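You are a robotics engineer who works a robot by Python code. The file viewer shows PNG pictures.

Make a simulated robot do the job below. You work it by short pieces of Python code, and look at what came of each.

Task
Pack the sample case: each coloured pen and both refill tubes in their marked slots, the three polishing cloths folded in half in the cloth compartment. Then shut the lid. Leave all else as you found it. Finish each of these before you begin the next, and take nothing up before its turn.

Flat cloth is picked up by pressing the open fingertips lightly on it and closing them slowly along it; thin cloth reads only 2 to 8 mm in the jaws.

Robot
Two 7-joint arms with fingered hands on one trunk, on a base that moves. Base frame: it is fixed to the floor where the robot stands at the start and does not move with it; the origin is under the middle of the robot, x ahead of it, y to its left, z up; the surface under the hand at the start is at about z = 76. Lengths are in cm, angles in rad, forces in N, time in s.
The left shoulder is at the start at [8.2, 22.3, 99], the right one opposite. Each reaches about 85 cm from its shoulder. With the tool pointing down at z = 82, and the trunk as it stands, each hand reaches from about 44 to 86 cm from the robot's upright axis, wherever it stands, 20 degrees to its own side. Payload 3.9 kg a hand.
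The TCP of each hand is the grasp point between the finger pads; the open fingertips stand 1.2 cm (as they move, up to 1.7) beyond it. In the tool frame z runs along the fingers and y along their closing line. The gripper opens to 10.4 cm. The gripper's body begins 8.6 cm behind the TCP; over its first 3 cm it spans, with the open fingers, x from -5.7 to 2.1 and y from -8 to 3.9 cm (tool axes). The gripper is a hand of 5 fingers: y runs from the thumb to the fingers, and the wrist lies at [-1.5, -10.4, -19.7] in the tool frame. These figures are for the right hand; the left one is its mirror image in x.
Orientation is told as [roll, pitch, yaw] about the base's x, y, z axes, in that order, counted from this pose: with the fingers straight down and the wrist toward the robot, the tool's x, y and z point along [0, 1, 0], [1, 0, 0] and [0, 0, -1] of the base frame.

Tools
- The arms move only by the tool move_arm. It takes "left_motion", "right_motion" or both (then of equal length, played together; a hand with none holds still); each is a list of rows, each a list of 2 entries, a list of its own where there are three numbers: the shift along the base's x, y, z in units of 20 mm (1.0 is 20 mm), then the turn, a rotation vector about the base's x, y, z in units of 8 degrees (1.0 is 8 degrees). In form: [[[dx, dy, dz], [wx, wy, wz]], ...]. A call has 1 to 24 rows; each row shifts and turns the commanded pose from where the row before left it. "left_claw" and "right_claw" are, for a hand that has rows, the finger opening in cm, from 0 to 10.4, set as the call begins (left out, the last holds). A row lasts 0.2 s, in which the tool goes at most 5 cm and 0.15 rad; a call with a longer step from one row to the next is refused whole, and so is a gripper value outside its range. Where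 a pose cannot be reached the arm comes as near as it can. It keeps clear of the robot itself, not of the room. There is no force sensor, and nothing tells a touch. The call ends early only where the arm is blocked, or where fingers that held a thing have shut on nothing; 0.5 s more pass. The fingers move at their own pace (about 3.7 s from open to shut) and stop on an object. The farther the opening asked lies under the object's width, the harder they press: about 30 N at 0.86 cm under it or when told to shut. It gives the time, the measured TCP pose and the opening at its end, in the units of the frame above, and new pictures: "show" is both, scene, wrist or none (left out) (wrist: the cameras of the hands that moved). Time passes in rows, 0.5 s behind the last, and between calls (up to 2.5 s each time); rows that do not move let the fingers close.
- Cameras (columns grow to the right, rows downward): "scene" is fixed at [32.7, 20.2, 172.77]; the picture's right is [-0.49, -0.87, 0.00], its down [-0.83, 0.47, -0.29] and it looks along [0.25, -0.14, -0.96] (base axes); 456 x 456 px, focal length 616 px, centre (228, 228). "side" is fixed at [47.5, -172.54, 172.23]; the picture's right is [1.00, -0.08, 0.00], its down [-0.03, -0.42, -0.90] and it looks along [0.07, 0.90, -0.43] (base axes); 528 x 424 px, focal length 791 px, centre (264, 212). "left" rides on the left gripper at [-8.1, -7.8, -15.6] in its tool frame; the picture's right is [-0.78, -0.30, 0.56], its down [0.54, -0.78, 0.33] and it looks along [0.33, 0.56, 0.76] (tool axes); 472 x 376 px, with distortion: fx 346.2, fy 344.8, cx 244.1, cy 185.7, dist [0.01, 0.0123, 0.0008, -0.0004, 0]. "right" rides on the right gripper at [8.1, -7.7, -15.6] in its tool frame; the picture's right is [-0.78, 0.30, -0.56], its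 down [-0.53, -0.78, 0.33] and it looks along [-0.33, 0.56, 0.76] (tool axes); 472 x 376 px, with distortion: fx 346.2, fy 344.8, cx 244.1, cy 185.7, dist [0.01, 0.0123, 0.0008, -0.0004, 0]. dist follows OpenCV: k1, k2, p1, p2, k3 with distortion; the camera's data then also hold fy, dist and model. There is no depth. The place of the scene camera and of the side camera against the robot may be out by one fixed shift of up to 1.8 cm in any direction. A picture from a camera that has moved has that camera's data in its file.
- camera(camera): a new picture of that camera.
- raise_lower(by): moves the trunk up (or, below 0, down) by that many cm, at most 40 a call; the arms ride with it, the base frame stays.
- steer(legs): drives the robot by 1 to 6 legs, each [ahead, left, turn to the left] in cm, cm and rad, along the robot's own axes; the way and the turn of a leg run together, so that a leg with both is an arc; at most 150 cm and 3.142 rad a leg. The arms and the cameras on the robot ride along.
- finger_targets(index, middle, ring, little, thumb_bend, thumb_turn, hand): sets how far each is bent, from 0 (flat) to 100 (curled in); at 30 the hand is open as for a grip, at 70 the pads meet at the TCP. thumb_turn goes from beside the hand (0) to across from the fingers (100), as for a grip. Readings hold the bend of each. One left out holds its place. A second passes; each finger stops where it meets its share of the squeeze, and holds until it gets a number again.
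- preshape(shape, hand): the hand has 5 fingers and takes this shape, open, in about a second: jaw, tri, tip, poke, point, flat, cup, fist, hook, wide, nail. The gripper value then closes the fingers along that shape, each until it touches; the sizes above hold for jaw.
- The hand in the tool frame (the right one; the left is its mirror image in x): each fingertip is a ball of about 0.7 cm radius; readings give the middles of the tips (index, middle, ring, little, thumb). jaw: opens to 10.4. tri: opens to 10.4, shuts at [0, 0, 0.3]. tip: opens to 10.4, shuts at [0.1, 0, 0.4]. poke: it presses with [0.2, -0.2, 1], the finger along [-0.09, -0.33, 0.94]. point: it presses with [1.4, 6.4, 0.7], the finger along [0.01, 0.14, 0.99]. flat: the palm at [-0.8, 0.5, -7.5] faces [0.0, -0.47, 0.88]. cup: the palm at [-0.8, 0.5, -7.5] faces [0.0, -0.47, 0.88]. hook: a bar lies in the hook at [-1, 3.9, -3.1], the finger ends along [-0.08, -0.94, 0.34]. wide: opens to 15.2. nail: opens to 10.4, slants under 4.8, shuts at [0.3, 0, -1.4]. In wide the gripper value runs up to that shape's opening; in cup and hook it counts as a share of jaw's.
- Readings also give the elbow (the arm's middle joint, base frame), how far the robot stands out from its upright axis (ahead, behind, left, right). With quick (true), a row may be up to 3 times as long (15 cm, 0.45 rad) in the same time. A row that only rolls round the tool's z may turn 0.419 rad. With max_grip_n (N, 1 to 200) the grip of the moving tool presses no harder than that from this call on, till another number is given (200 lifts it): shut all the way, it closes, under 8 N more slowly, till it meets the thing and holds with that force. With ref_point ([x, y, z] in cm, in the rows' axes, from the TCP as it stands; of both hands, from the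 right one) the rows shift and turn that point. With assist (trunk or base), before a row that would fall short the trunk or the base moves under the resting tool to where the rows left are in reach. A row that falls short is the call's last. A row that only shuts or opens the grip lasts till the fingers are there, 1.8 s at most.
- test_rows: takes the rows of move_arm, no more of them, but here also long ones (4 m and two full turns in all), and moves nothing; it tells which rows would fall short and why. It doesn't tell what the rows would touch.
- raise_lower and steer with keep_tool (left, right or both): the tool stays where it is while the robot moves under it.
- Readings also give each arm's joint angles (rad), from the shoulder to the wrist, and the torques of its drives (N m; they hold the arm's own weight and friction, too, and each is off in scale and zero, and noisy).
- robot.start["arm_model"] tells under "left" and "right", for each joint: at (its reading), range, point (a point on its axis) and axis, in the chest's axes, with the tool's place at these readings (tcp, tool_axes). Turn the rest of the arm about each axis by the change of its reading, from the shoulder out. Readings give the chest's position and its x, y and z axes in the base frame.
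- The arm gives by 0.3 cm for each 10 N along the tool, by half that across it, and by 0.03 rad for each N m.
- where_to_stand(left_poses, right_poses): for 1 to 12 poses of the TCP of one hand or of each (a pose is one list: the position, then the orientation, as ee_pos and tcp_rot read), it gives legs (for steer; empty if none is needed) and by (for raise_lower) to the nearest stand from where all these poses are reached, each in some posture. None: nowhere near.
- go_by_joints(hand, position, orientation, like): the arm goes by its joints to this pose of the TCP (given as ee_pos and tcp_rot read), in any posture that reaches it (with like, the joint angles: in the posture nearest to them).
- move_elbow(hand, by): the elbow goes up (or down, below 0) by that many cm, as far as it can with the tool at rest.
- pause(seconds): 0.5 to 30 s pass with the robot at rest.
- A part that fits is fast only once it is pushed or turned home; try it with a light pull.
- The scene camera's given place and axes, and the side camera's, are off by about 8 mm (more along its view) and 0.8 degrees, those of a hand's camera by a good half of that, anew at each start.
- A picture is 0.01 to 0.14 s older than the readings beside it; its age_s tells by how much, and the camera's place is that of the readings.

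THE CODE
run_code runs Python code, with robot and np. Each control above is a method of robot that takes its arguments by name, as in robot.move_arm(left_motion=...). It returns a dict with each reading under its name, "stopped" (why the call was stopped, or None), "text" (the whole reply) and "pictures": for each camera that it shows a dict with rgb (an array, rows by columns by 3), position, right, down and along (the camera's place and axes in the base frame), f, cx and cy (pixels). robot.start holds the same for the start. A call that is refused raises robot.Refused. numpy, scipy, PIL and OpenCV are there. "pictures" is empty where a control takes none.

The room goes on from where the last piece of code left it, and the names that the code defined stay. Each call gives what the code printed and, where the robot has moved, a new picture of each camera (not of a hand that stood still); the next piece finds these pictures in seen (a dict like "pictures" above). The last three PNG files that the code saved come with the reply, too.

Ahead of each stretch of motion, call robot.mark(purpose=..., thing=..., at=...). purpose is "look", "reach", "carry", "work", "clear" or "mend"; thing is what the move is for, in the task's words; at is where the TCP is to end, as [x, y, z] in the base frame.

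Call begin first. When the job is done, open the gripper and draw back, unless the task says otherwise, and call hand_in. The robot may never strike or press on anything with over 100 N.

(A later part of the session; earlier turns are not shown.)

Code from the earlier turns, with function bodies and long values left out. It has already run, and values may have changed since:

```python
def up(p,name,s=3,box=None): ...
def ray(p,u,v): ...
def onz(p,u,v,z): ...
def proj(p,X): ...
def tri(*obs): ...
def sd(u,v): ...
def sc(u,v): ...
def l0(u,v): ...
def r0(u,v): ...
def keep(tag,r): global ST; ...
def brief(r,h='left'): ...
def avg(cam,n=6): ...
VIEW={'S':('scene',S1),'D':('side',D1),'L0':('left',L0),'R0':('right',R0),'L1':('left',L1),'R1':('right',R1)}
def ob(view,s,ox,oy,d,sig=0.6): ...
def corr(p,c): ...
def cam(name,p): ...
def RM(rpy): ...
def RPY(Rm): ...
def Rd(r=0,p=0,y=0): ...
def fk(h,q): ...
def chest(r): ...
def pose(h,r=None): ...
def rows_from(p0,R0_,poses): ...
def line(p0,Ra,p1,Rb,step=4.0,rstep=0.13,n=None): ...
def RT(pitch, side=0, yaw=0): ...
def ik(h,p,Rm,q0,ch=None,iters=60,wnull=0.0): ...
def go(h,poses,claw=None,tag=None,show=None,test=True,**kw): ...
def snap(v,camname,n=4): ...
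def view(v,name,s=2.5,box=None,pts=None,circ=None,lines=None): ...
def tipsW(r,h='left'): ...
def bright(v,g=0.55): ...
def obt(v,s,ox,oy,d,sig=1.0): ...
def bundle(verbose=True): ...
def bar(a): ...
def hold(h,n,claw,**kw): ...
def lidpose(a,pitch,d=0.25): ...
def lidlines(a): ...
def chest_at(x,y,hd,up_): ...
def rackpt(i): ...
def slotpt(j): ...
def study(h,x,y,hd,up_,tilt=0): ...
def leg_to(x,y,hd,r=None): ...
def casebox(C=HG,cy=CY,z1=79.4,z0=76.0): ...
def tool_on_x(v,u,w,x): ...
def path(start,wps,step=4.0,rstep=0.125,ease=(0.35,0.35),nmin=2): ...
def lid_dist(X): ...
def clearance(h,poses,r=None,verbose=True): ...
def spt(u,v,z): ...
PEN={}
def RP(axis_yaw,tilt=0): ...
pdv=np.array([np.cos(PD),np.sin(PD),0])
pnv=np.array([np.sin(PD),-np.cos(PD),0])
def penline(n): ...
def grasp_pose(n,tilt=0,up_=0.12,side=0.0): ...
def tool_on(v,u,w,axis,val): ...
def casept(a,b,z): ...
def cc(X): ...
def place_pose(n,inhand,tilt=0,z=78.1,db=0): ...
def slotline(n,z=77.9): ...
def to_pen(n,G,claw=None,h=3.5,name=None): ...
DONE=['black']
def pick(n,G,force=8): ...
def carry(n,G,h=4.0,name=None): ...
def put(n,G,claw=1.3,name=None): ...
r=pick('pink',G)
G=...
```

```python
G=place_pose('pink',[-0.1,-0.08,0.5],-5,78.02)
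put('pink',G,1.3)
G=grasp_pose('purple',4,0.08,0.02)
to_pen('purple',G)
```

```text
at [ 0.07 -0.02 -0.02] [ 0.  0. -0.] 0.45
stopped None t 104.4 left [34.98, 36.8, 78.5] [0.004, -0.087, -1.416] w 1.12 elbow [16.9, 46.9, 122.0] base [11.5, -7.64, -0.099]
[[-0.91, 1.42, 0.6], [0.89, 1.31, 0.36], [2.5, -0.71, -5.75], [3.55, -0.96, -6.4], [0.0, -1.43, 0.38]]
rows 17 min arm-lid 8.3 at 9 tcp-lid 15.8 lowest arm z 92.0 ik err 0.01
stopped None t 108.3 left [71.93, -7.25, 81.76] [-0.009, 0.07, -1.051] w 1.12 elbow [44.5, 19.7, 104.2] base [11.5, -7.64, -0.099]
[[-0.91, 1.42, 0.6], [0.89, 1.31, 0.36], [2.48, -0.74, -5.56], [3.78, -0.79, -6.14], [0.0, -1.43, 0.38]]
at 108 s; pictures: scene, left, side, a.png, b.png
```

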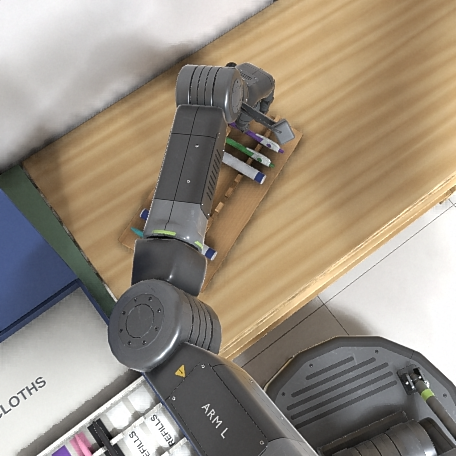

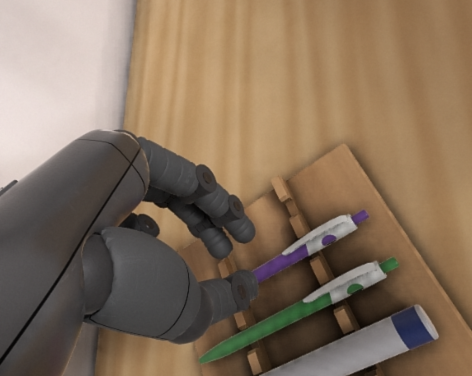

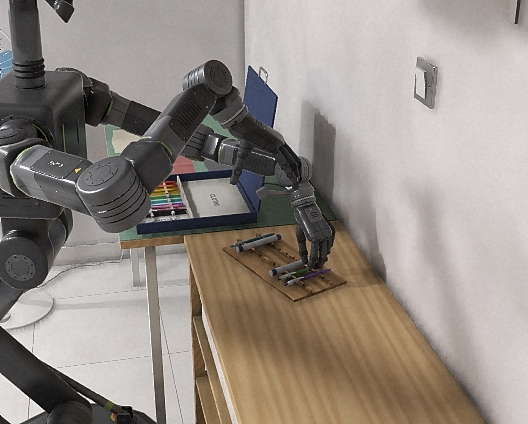

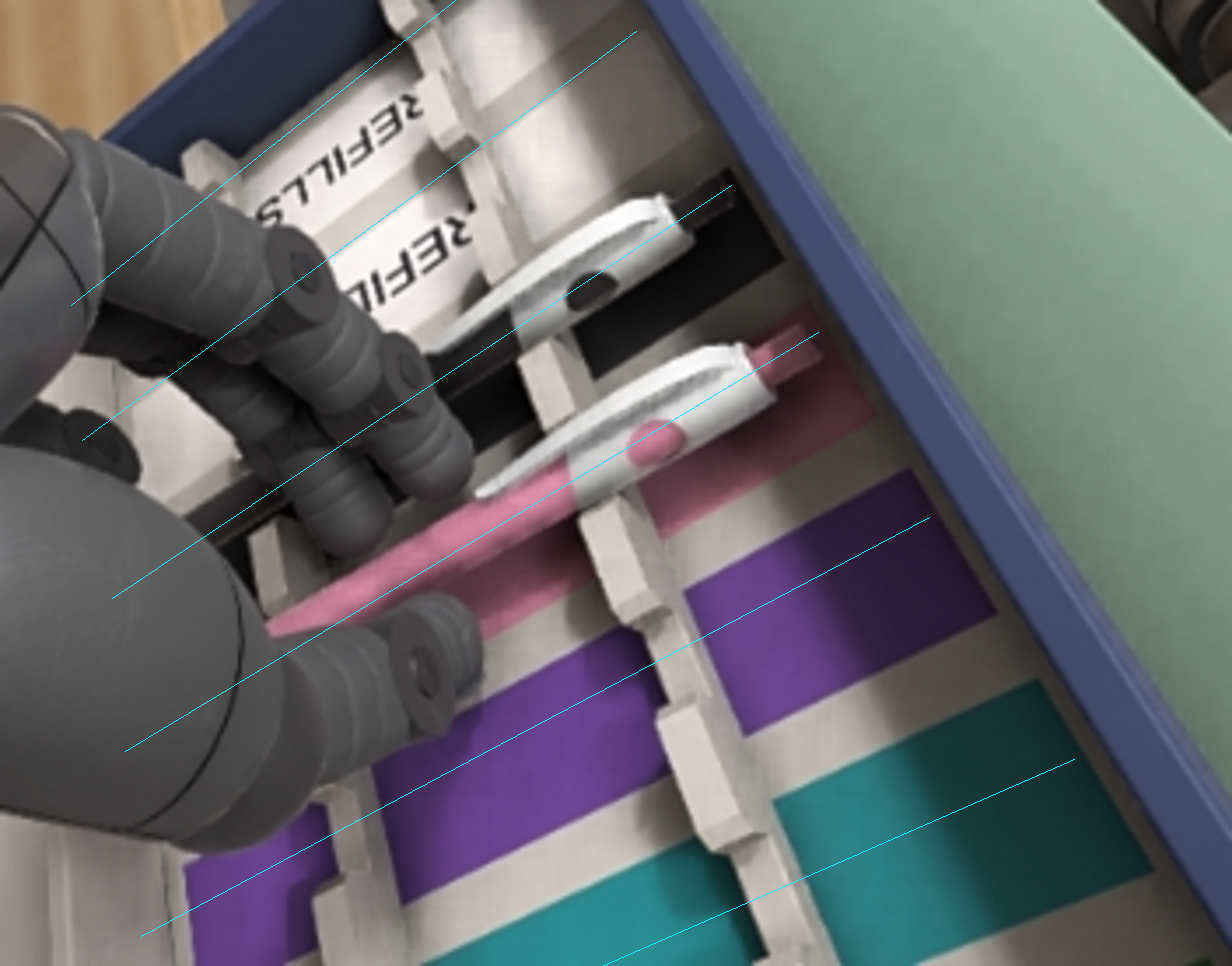

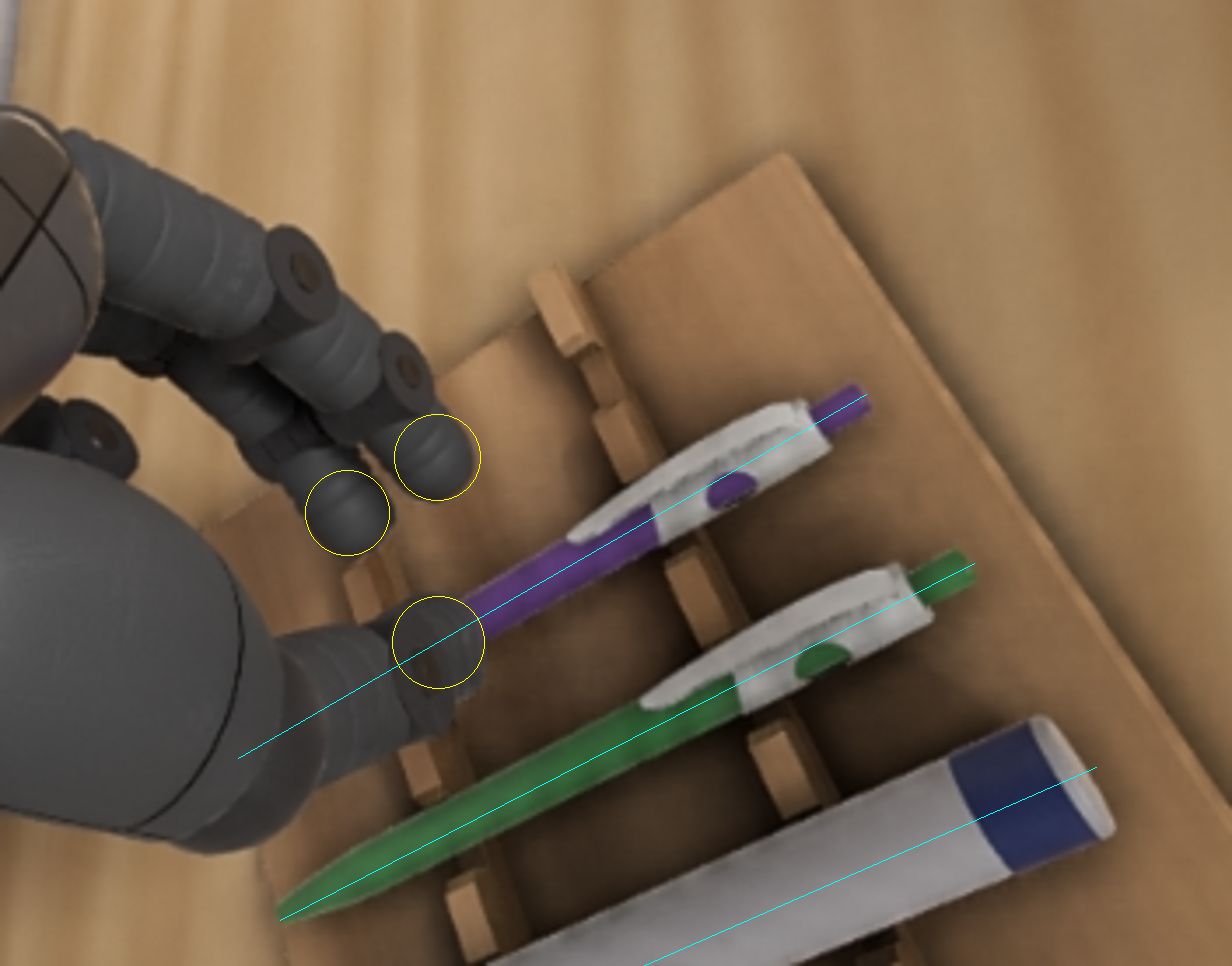

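```python
G=grasp_pose('purple',4,0.08,0.0)
r=pick('purple',G)
if r['left_grip_width']>0.1:
    G=place_pose('purple',[0,-0.08,0.45],-4,78.02); carry('purple',G)
```

```text
at [-0.09  0.29 -0.03] [ 0.01 -0.    0.  ]
stopped None t 111.6 left [71.82, -6.76, 78.21] [0.005, 0.068, -1.04] w 0.42 elbow [43.8, 19.3, 102.7] base [11.5, -7.64, -0.099]
[[-0.83, 0.8, 0.53], [0.92, 0.94, 0.44], [2.54, -0.73, -6.05], [3.57, -0.78, -6.6], [0.02, -1.16, 0.27]]
rows 17 min arm-lid 7.6 at 6 tcp-lid 15.0 lowest arm z 92.9 ik err 0.01
stopped None t 116.0 left [34.33, 39.87, 82.49] [-0.002, -0.068, -1.41] w 0.35 elbow [15.3, 46.5, 124.9] base [11.5, -7.64, -0.099]
[[-0.86, 0.79, 0.4], [0.92, 0.94, 0.44], [2.53, -0.37, -6.55], [3.69, -0.65, -6.98], [0.02, -1.16, 0.27]] [0.581, 1.845, -1.464, 1.682, 2.745, -0.941, -2.253]
at 116 s; pictures: scene, left, side, a.png
```

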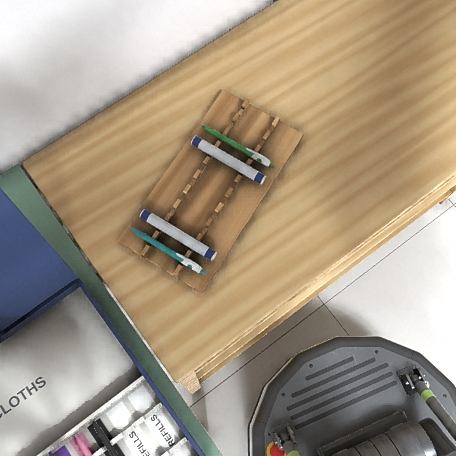

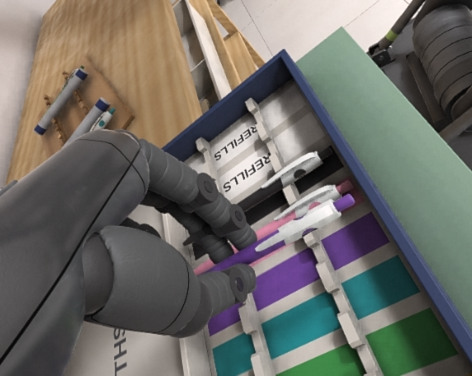

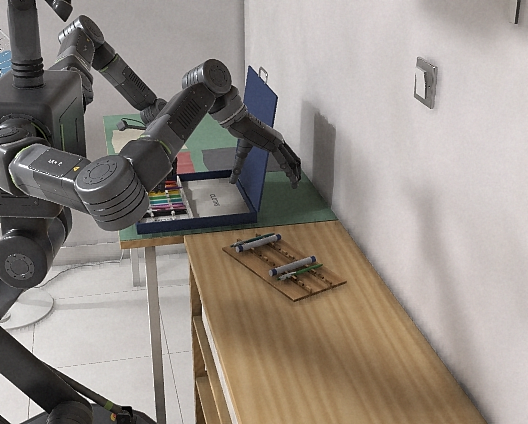

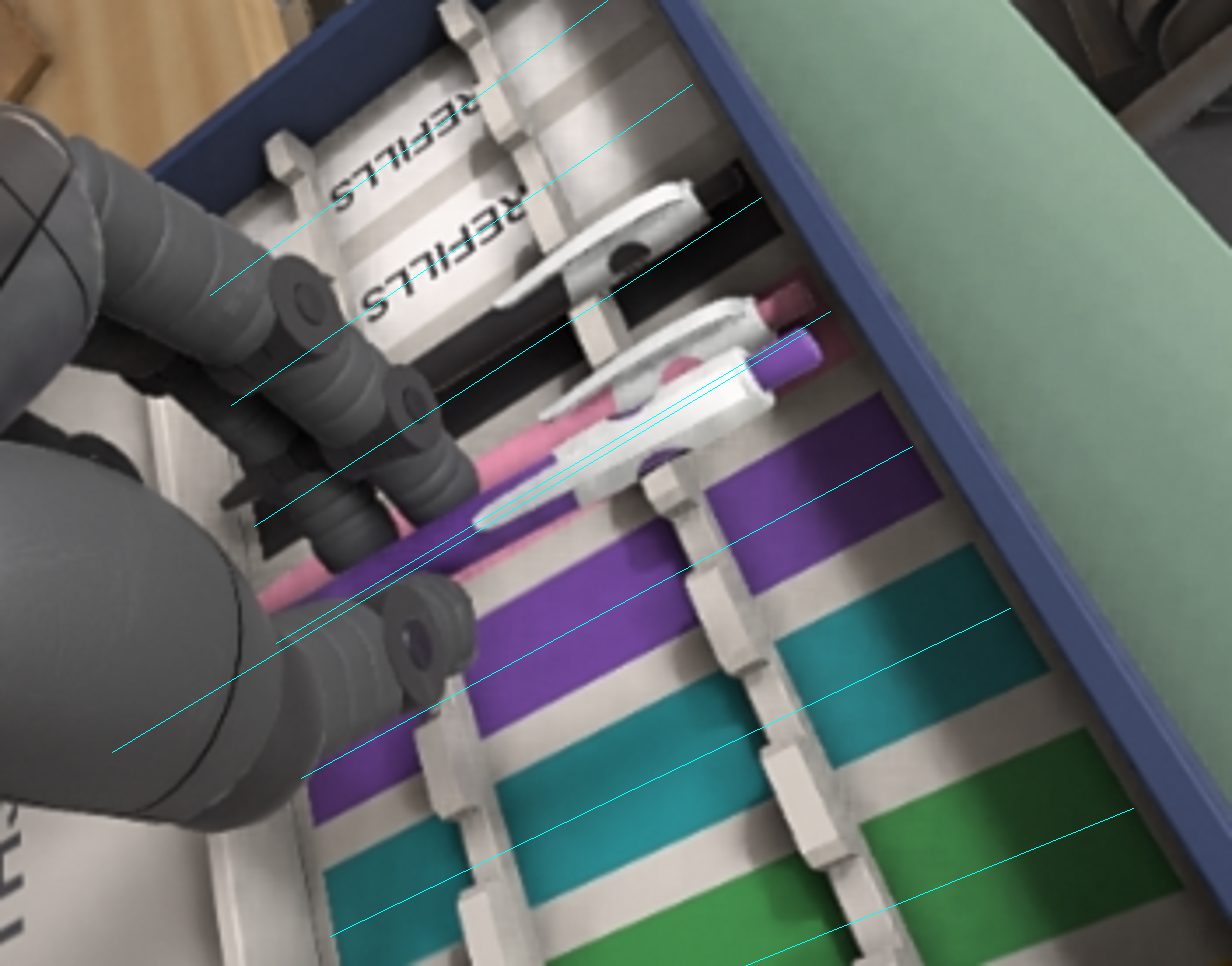

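```python
G=place_pose('purple',[-0.08,-0.17,0.5],-4,78.02)
put('purple',G,1.3)
G=grasp_pose('teal',-13,0.08,-0.1)
to_pen('teal',G)
```

```text
at [-0.01 -0.03 -0.04] [-0.  0. -0.] 0.35
stopped None t 118.7 left [34.46, 39.72, 78.53] [-0.002, -0.068, -1.419] w 1.15 elbow [16.9, 46.9, 122.1] base [11.5, -7.64, -0.099]
[[-0.89, 1.38, 0.47], [0.76, 1.38, 0.43], [2.46, -0.56, -5.78], [3.59, -0.89, -6.4], [0.04, -1.42, 0.28]]
rows 12 min arm-lid 5.2 at 11 tcp-lid 12.2 lowest arm z 92.2 ik err 0.0
stopped None t 122.2 left [59.76, 13.98, 81.68] [0.0, -0.23, -1.045] w 1.15 elbow [29.1, 42.3, 108.3] base [11.5, -7.64, -0.099]
[[-0.89, 1.38, 0.47], [0.76, 1.38, 0.43], [2.44, -0.71, -5.51], [3.57, -0.87, -6.17], [0.04, -1.42, 0.28]]
at 122 s; pictures: scene, left, side, a.png, b.png
```

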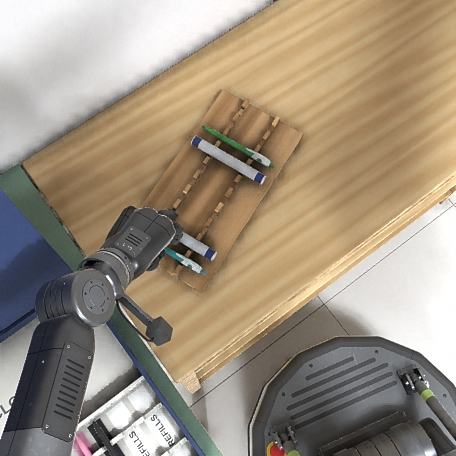

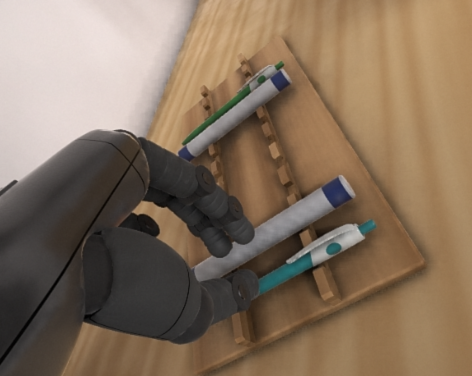

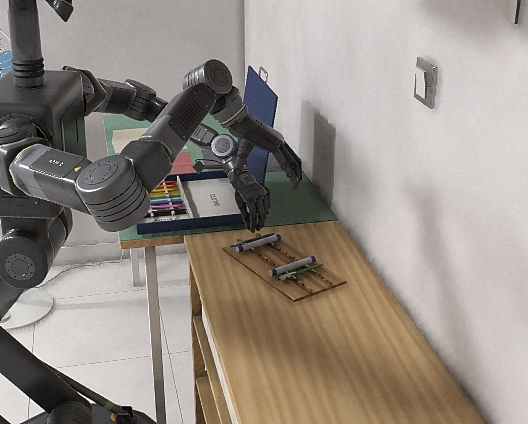

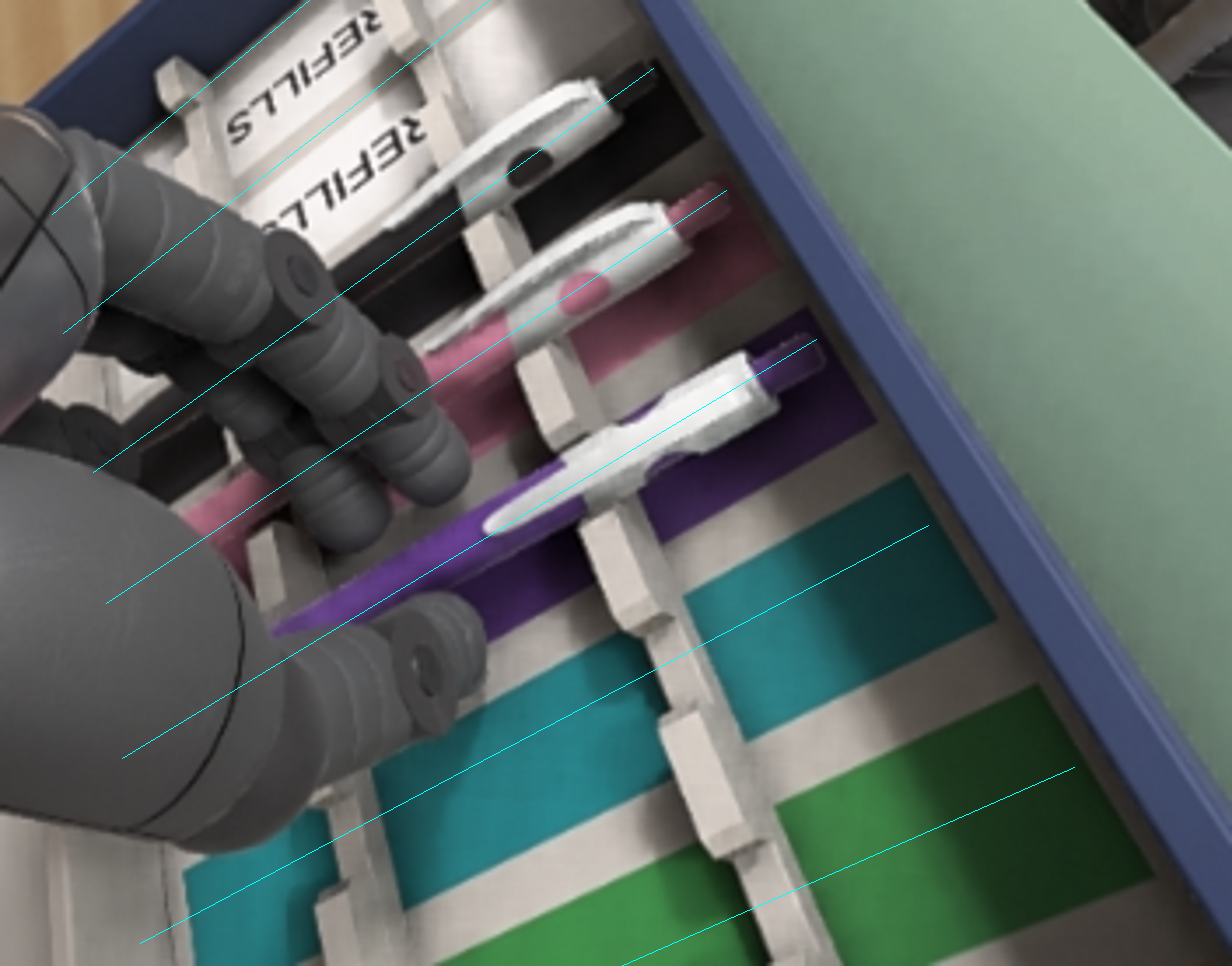

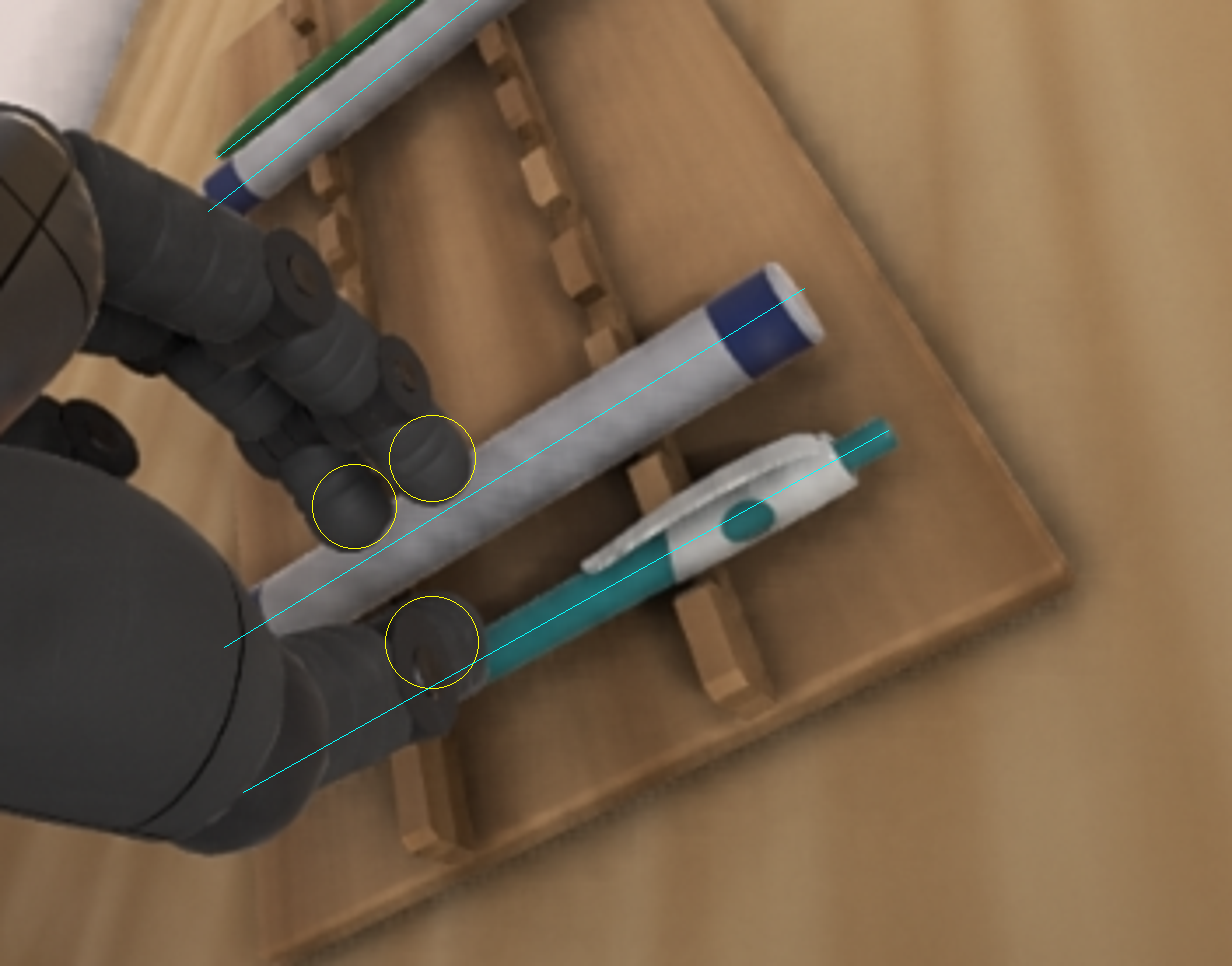

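```python
PEN['teal']=(PEN['teal'][0]-0.08*pdv,PEN['teal'][1])
G=grasp_pose('teal',-13,0.03,-0.1)
r=pick('teal',G)
if r['left_grip_width']>0.1:
    G=place_pose('teal',[0,-0.08,0.45],-2,78.02); carry('teal',G)
```

```text
at [0.06 0.09 0.22] [ 0.   -0.01  0.  ]
stopped None t 124.7 left [59.82, 13.99, 78.3] [0.002, -0.232, -1.044] w 0.32 elbow [29.2, 41.4, 106.4] base [11.5, -7.64, -0.099]
[[-0.86, 0.81, 0.49], [0.94, 0.95, 0.34], [2.5, -0.65, -6.15], [3.52, -0.67, -6.69], [-0.01, -1.03, 0.25]]
rows 12 min arm-lid 5.0 at 0 tcp-lid 11.8 lowest arm z 90.3 ik err 0.0
stopped None t 127.6 left [33.74, 42.84, 82.36] [0.0, -0.031, -1.417] w 0.32 elbow [15.2, 46.5, 124.9] base [11.5, -7.64, -0.099]
[[-0.86, 0.81, 0.49], [0.94, 0.95, 0.34], [2.5, -0.48, -6.52], [3.62, -0.46, -7.02], [-0.01, -1.03, 0.25]] [0.588, 1.848, -1.48, 1.609, 2.735, -0.988, -2.288]
at 128 s; pictures: scene, left, side, a.png
```

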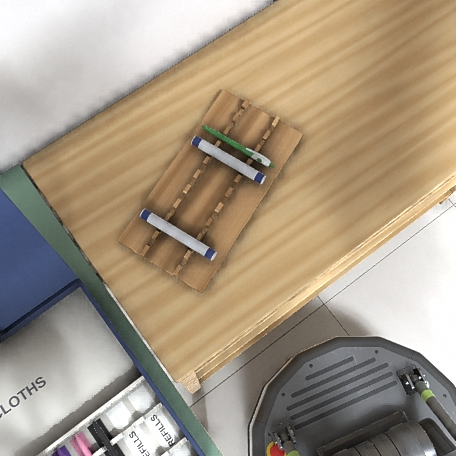

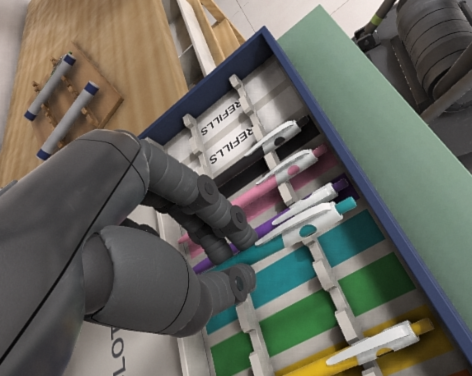

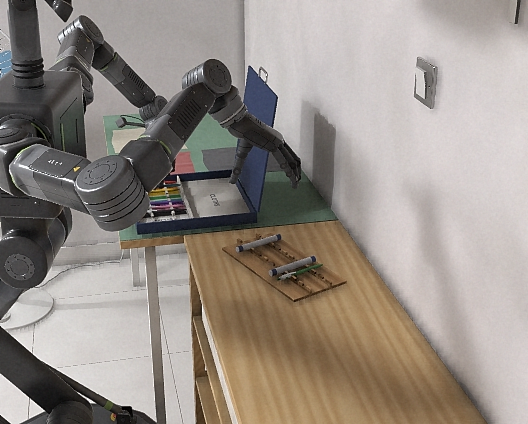

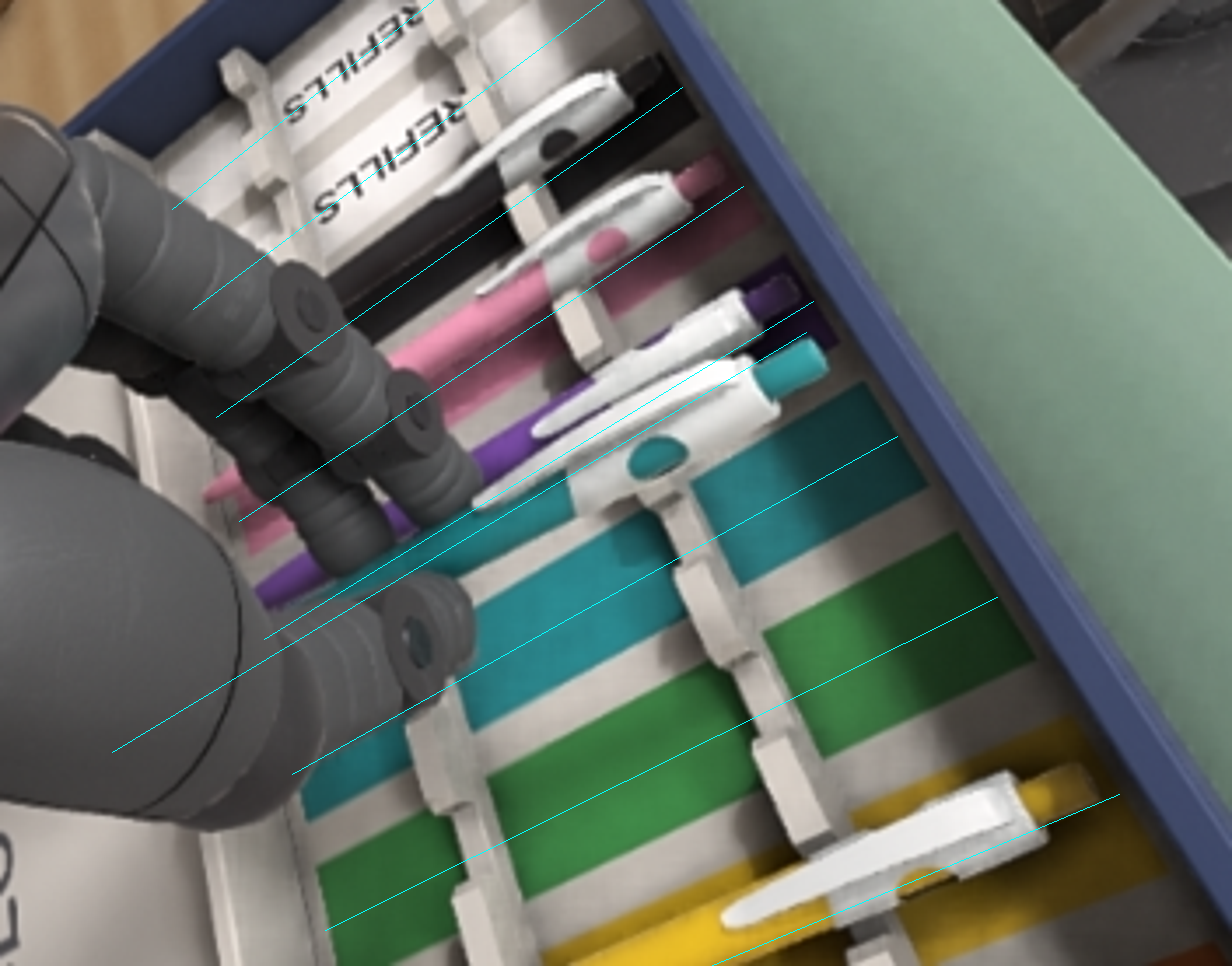

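```python
G=place_pose('teal',[-0.08,-0.2,0.55],-2,78.02)
put('teal',G,1.3)
G=grasp_pose('green',12,0.05,0.2)
to_pen('green',G)
```

```text
at [ 0.17 -0.06  0.  ] [-0.  0.  0.] 0.32
stopped None t 130.8 left [34.19, 42.63, 78.57] [-0.003, -0.033, -1.417] w 1.33 elbow [16.8, 46.9, 122.1] base [11.5, -7.64, -0.099]
[[-0.85, 1.45, 0.42], [0.89, 1.34, 0.43], [2.52, -0.7, -5.82], [3.71, -0.66, -6.32], [-0.05, -1.51, 0.28]]
rows 17 min arm-lid 7.6 at 10 tcp-lid 14.0 lowest arm z 92.7 ik err 0.01
stopped None t 135.5 left [70.48, -4.59, 81.71] [0.0, 0.209, -1.044] w 1.36 elbow [44.4, 19.8, 103.9] base [11.5, -7.64, -0.099]
[[-0.85, 1.45, 0.42], [0.96, 1.47, 0.37], [2.52, -0.74, -5.63], [3.6, -0.87, -6.22], [-0.05, -1.51, 0.28]]
at 135 s; pictures: scene, left, side, a.png, b.png
```

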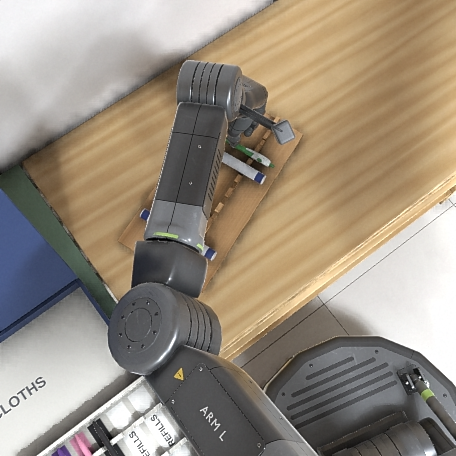

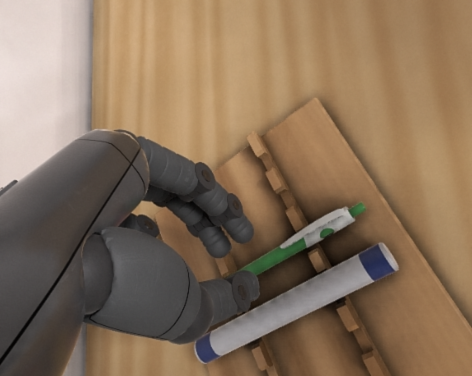

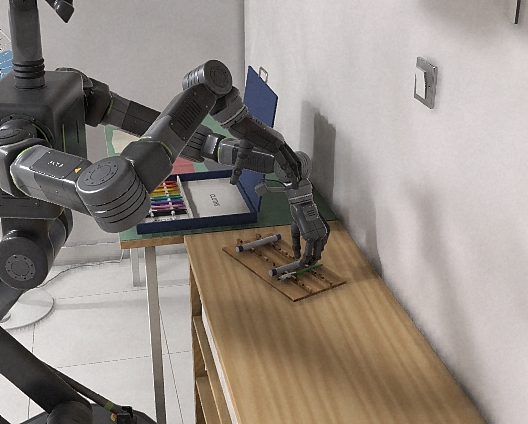

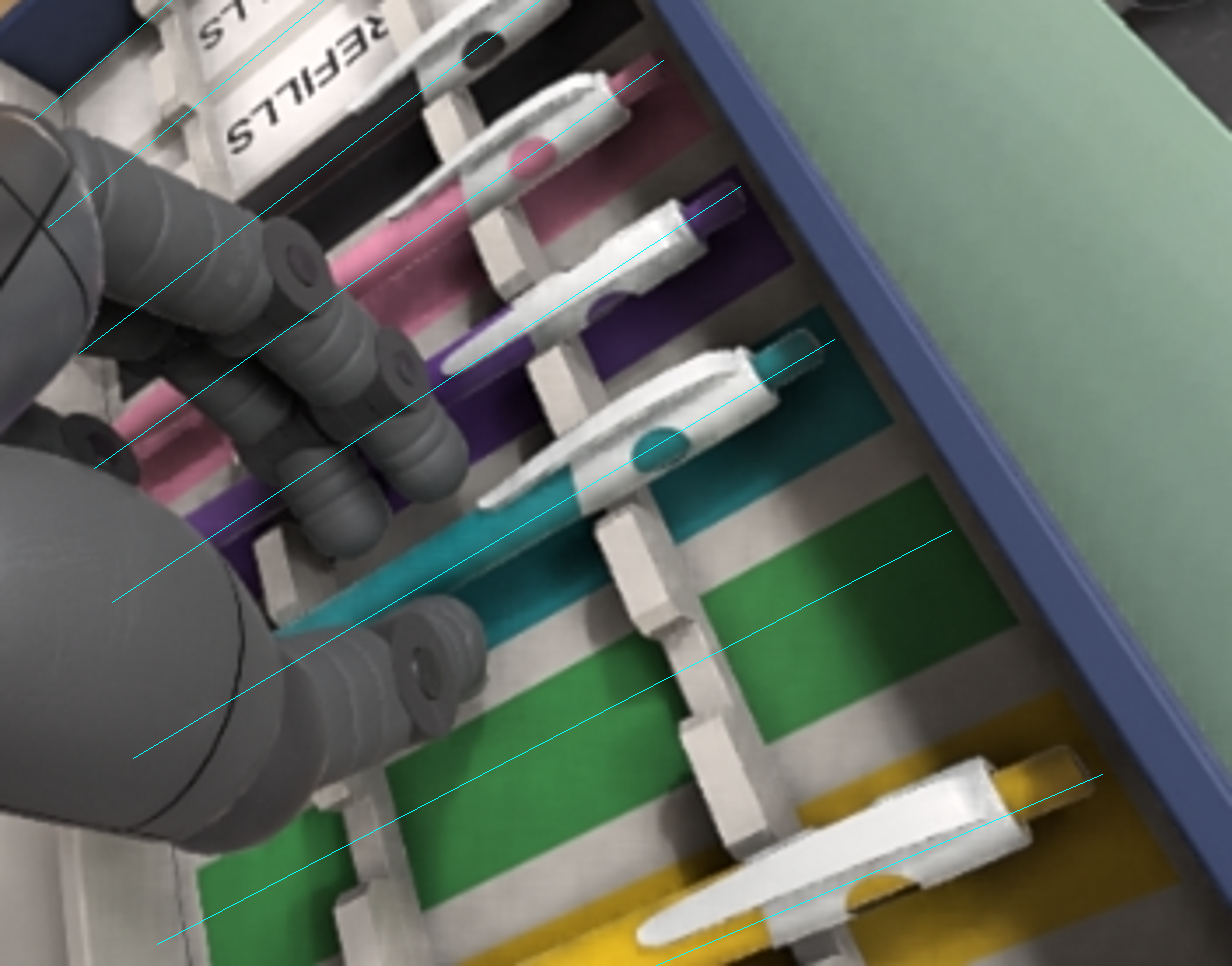

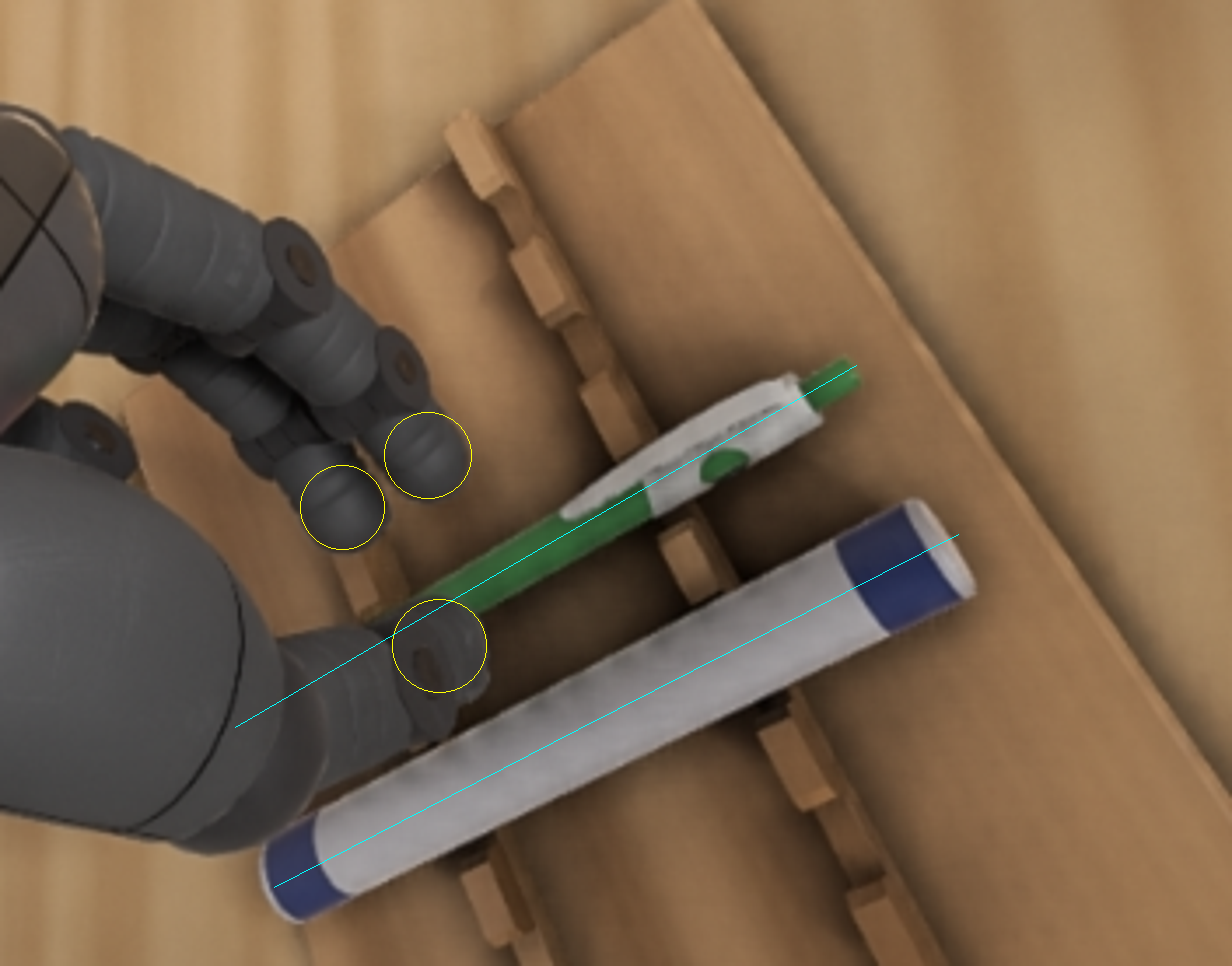

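```python
G=grasp_pose('green',12,0.05,0.2)
r=pick('green',G)
if r['left_grip_width']>0.1:
    G=place_pose('green',[0,-0.08,0.45],0,78.08); carry('green',G)
```

```text
at [-0.   -0.08  0.04] [-0. -0.  0.]
stopped None t 137.8 left [70.45, -4.62, 78.22] [-0.002, 0.209, -1.044] w 0.24 elbow [43.8, 18.9, 102.6] base [11.5, -7.64, -0.099]
[[-0.94, 0.87, 0.45], [0.87, 0.83, 0.4], [2.42, -0.65, -6.0], [3.62, -0.85, -6.47], [-0.01, -0.96, 0.34]]
rows 18 min arm-lid 7.1 at 7 tcp-lid 13.5 lowest arm z 93.7 ik err 0.01
stopped None t 142.0 left [33.41, 45.86, 82.47] [0.005, -0.002, -1.416] w 0.21 elbow [15.5, 46.5, 125.0] base [11.5, -7.64, -0.099]
[[-0.94, 0.87, 0.45], [0.87, 0.83, 0.4], [2.51, -0.47, -6.57], [3.71, -0.61, -6.98], [-0.01, -0.96, 0.34]] [0.55, 1.84, -1.464, 1.52, 2.752, -1.03, -2.337]
at 142 s; pictures: scene, left, side, a.png
```

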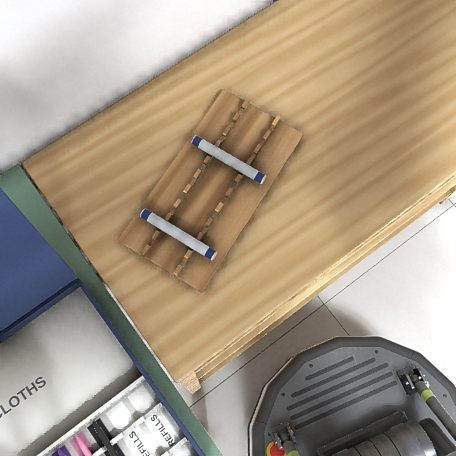

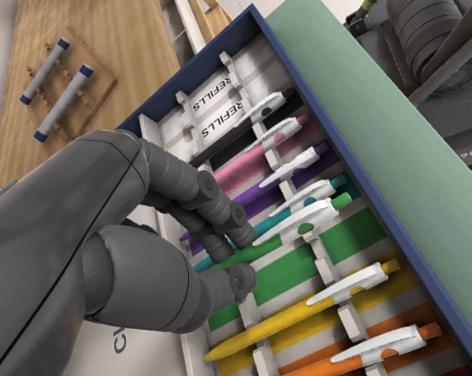

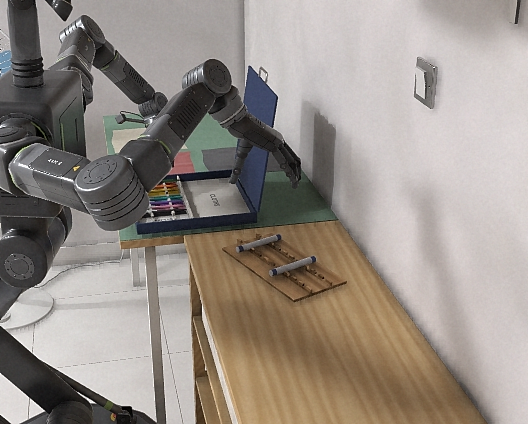

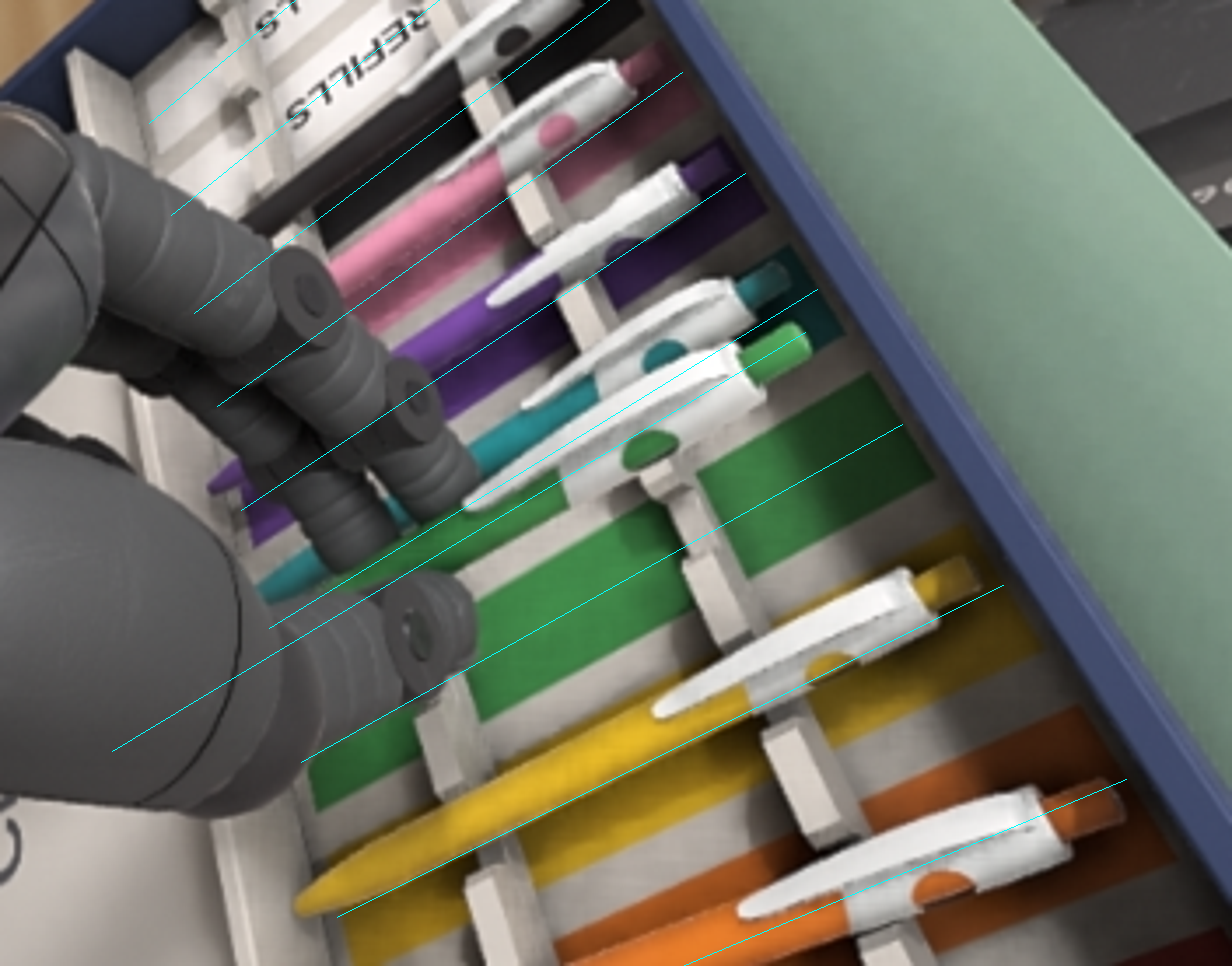

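```python
G=place_pose('green',[0.03,-0.15,0.47],0,78.08)
put('green',G,1.25)
p0,Rc=pose('left')
GA=grasp_pose('tubeB',-8,0.1,0)
for tl in (-20,-25,-30):
    Gp=place_pose('t9',[0,-0.05,0.45],tl,78.55,0.25)
    poses=line(p0,Rc,p0+[0,0,5],Rc)+line(p0+[0,0,5],Rc,GA[0]+[0,0,5],GA[1],step=8)+[GA]+line(GA[0]+[0,0,5],GA[1],Gp[0]+[0,0,4],Gp[1],step=6)+[Gp]
    print(tl,robot.test_rows(left_motion=rows_from(p0,Rc,poses))['text'].split('\n')[0]); clearance('left',poses)
    print(ik('left',*Gp,ST['left_joint angles'])[0])
c=cam(*VIEW['pre_green']); X=PEN['tubeB'][0]-5.5*pdv; d=(X-c['position'])@c['along']; print('tube dia',np.hypot(835-889,541-636)/3.5*d/c['f'])
```

```text
at [ 0.04 -0.13  0.09] [0. 0. 0.] 0.24
stopped None t 145.4 left [33.47, 45.6, 78.63] [0.003, 0.003, -1.415] w 1.23 elbow [16.9, 46.9, 122.4] base [11.5, -7.64, -0.099]
[[-0.91, 1.26, 0.39], [0.86, 1.33, 0.39], [2.47, -0.76, -5.76], [3.61, -0.88, -6.37], [0.03, -1.38, 0.24]]
-20 every row is in reach
rows 20 min arm-lid 6.1 at 7 tcp-lid 13.1 lowest arm z 88.0 ik err 0.01
[ 1.5   1.66 -2.38  1.77  2.83 -0.85 -2.28]
-25 left hand would fall short: row 20 (row 20: joint 3, 5 at its end (1 is at the shoulder); short by 1.1 cm and 0.0 rad; another posture of the arm reaches the last pose; with assist the robot looks for a place from which the rows are in reach)
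rows 20 min arm-lid 6.1 at 7 tcp-lid 13.1 lowest arm z 86.8 ik err 0.64
[ 1.68  1.69 -2.54  1.75  2.83 -0.92 -2.29]
-30 every row is in reach
rows 20 min arm-lid 6.1 at 7 tcp-lid 13.1 lowest arm z 85.6 ik err 1.49
[ 1.7   1.72 -2.54  1.74  2.83 -0.96 -2.3 ]
tube dia 1.6891998176007719
at 145 s; pictures: scene, left, side, a.png
```

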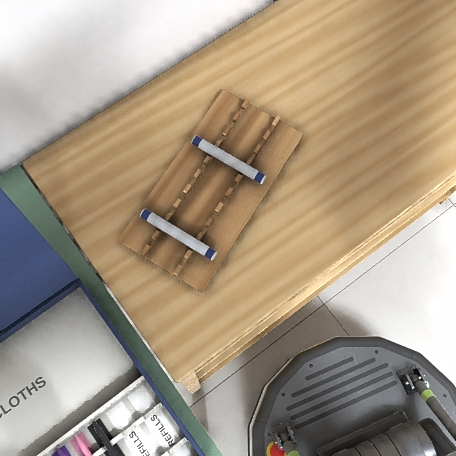

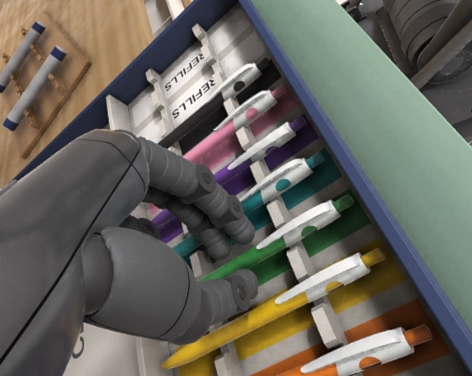

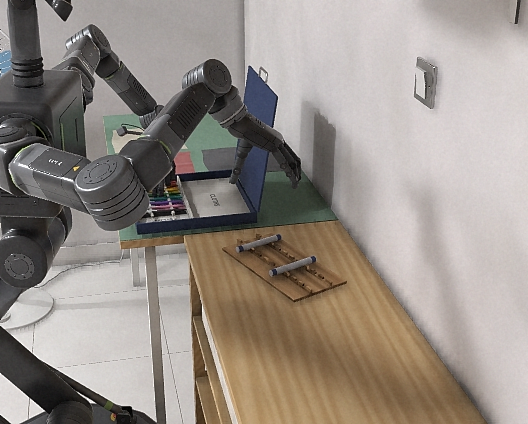

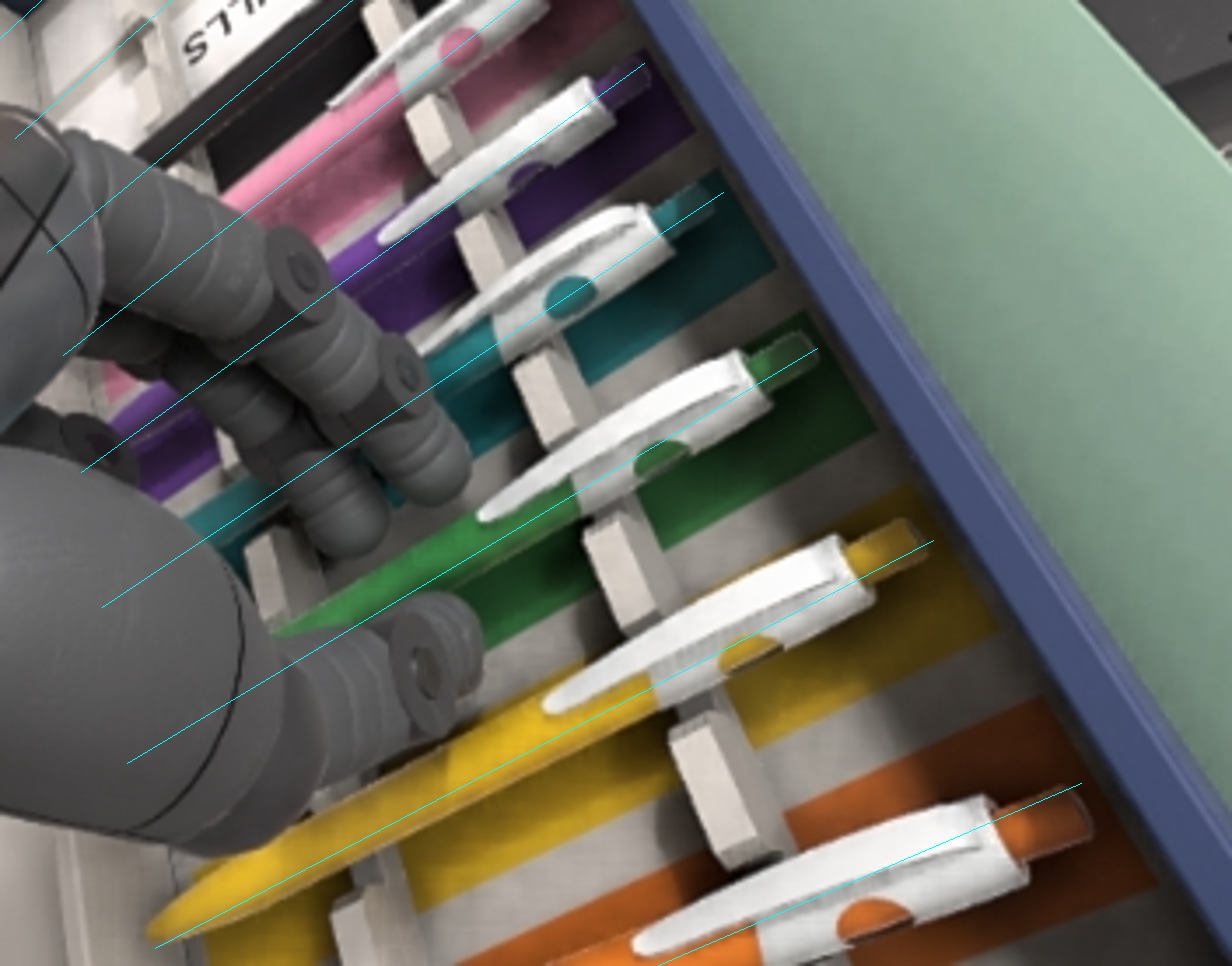

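```python
G=grasp_pose('tubeB',-6,0.12,0)
p0,Rc=pose('left')
robot.mark(purpose='clear',thing='the green pen',at=list(p0+[0,0,3.2]))
to_pen('tubeB',G,h=4.0,name='a refill tube')
```

```text
rows 17 min arm-lid 6.4 at 11 tcp-lid 13.3 lowest arm z 93.0 ik err 0.0
stopped None t 150.1 left [68.79, -1.77, 82.66] [0.0, -0.106, -1.042] w 1.23 elbow [40.2, 29.0, 102.8] base [11.5, -7.64, -0.099]
[[-0.91, 1.26, 0.39], [0.86, 1.33, 0.39], [2.47, -0.68, -5.46], [3.61, -0.85, -6.26], [0.03, -1.38, 0.24]]
at 150 s; pictures: scene, left, side, b.png
```

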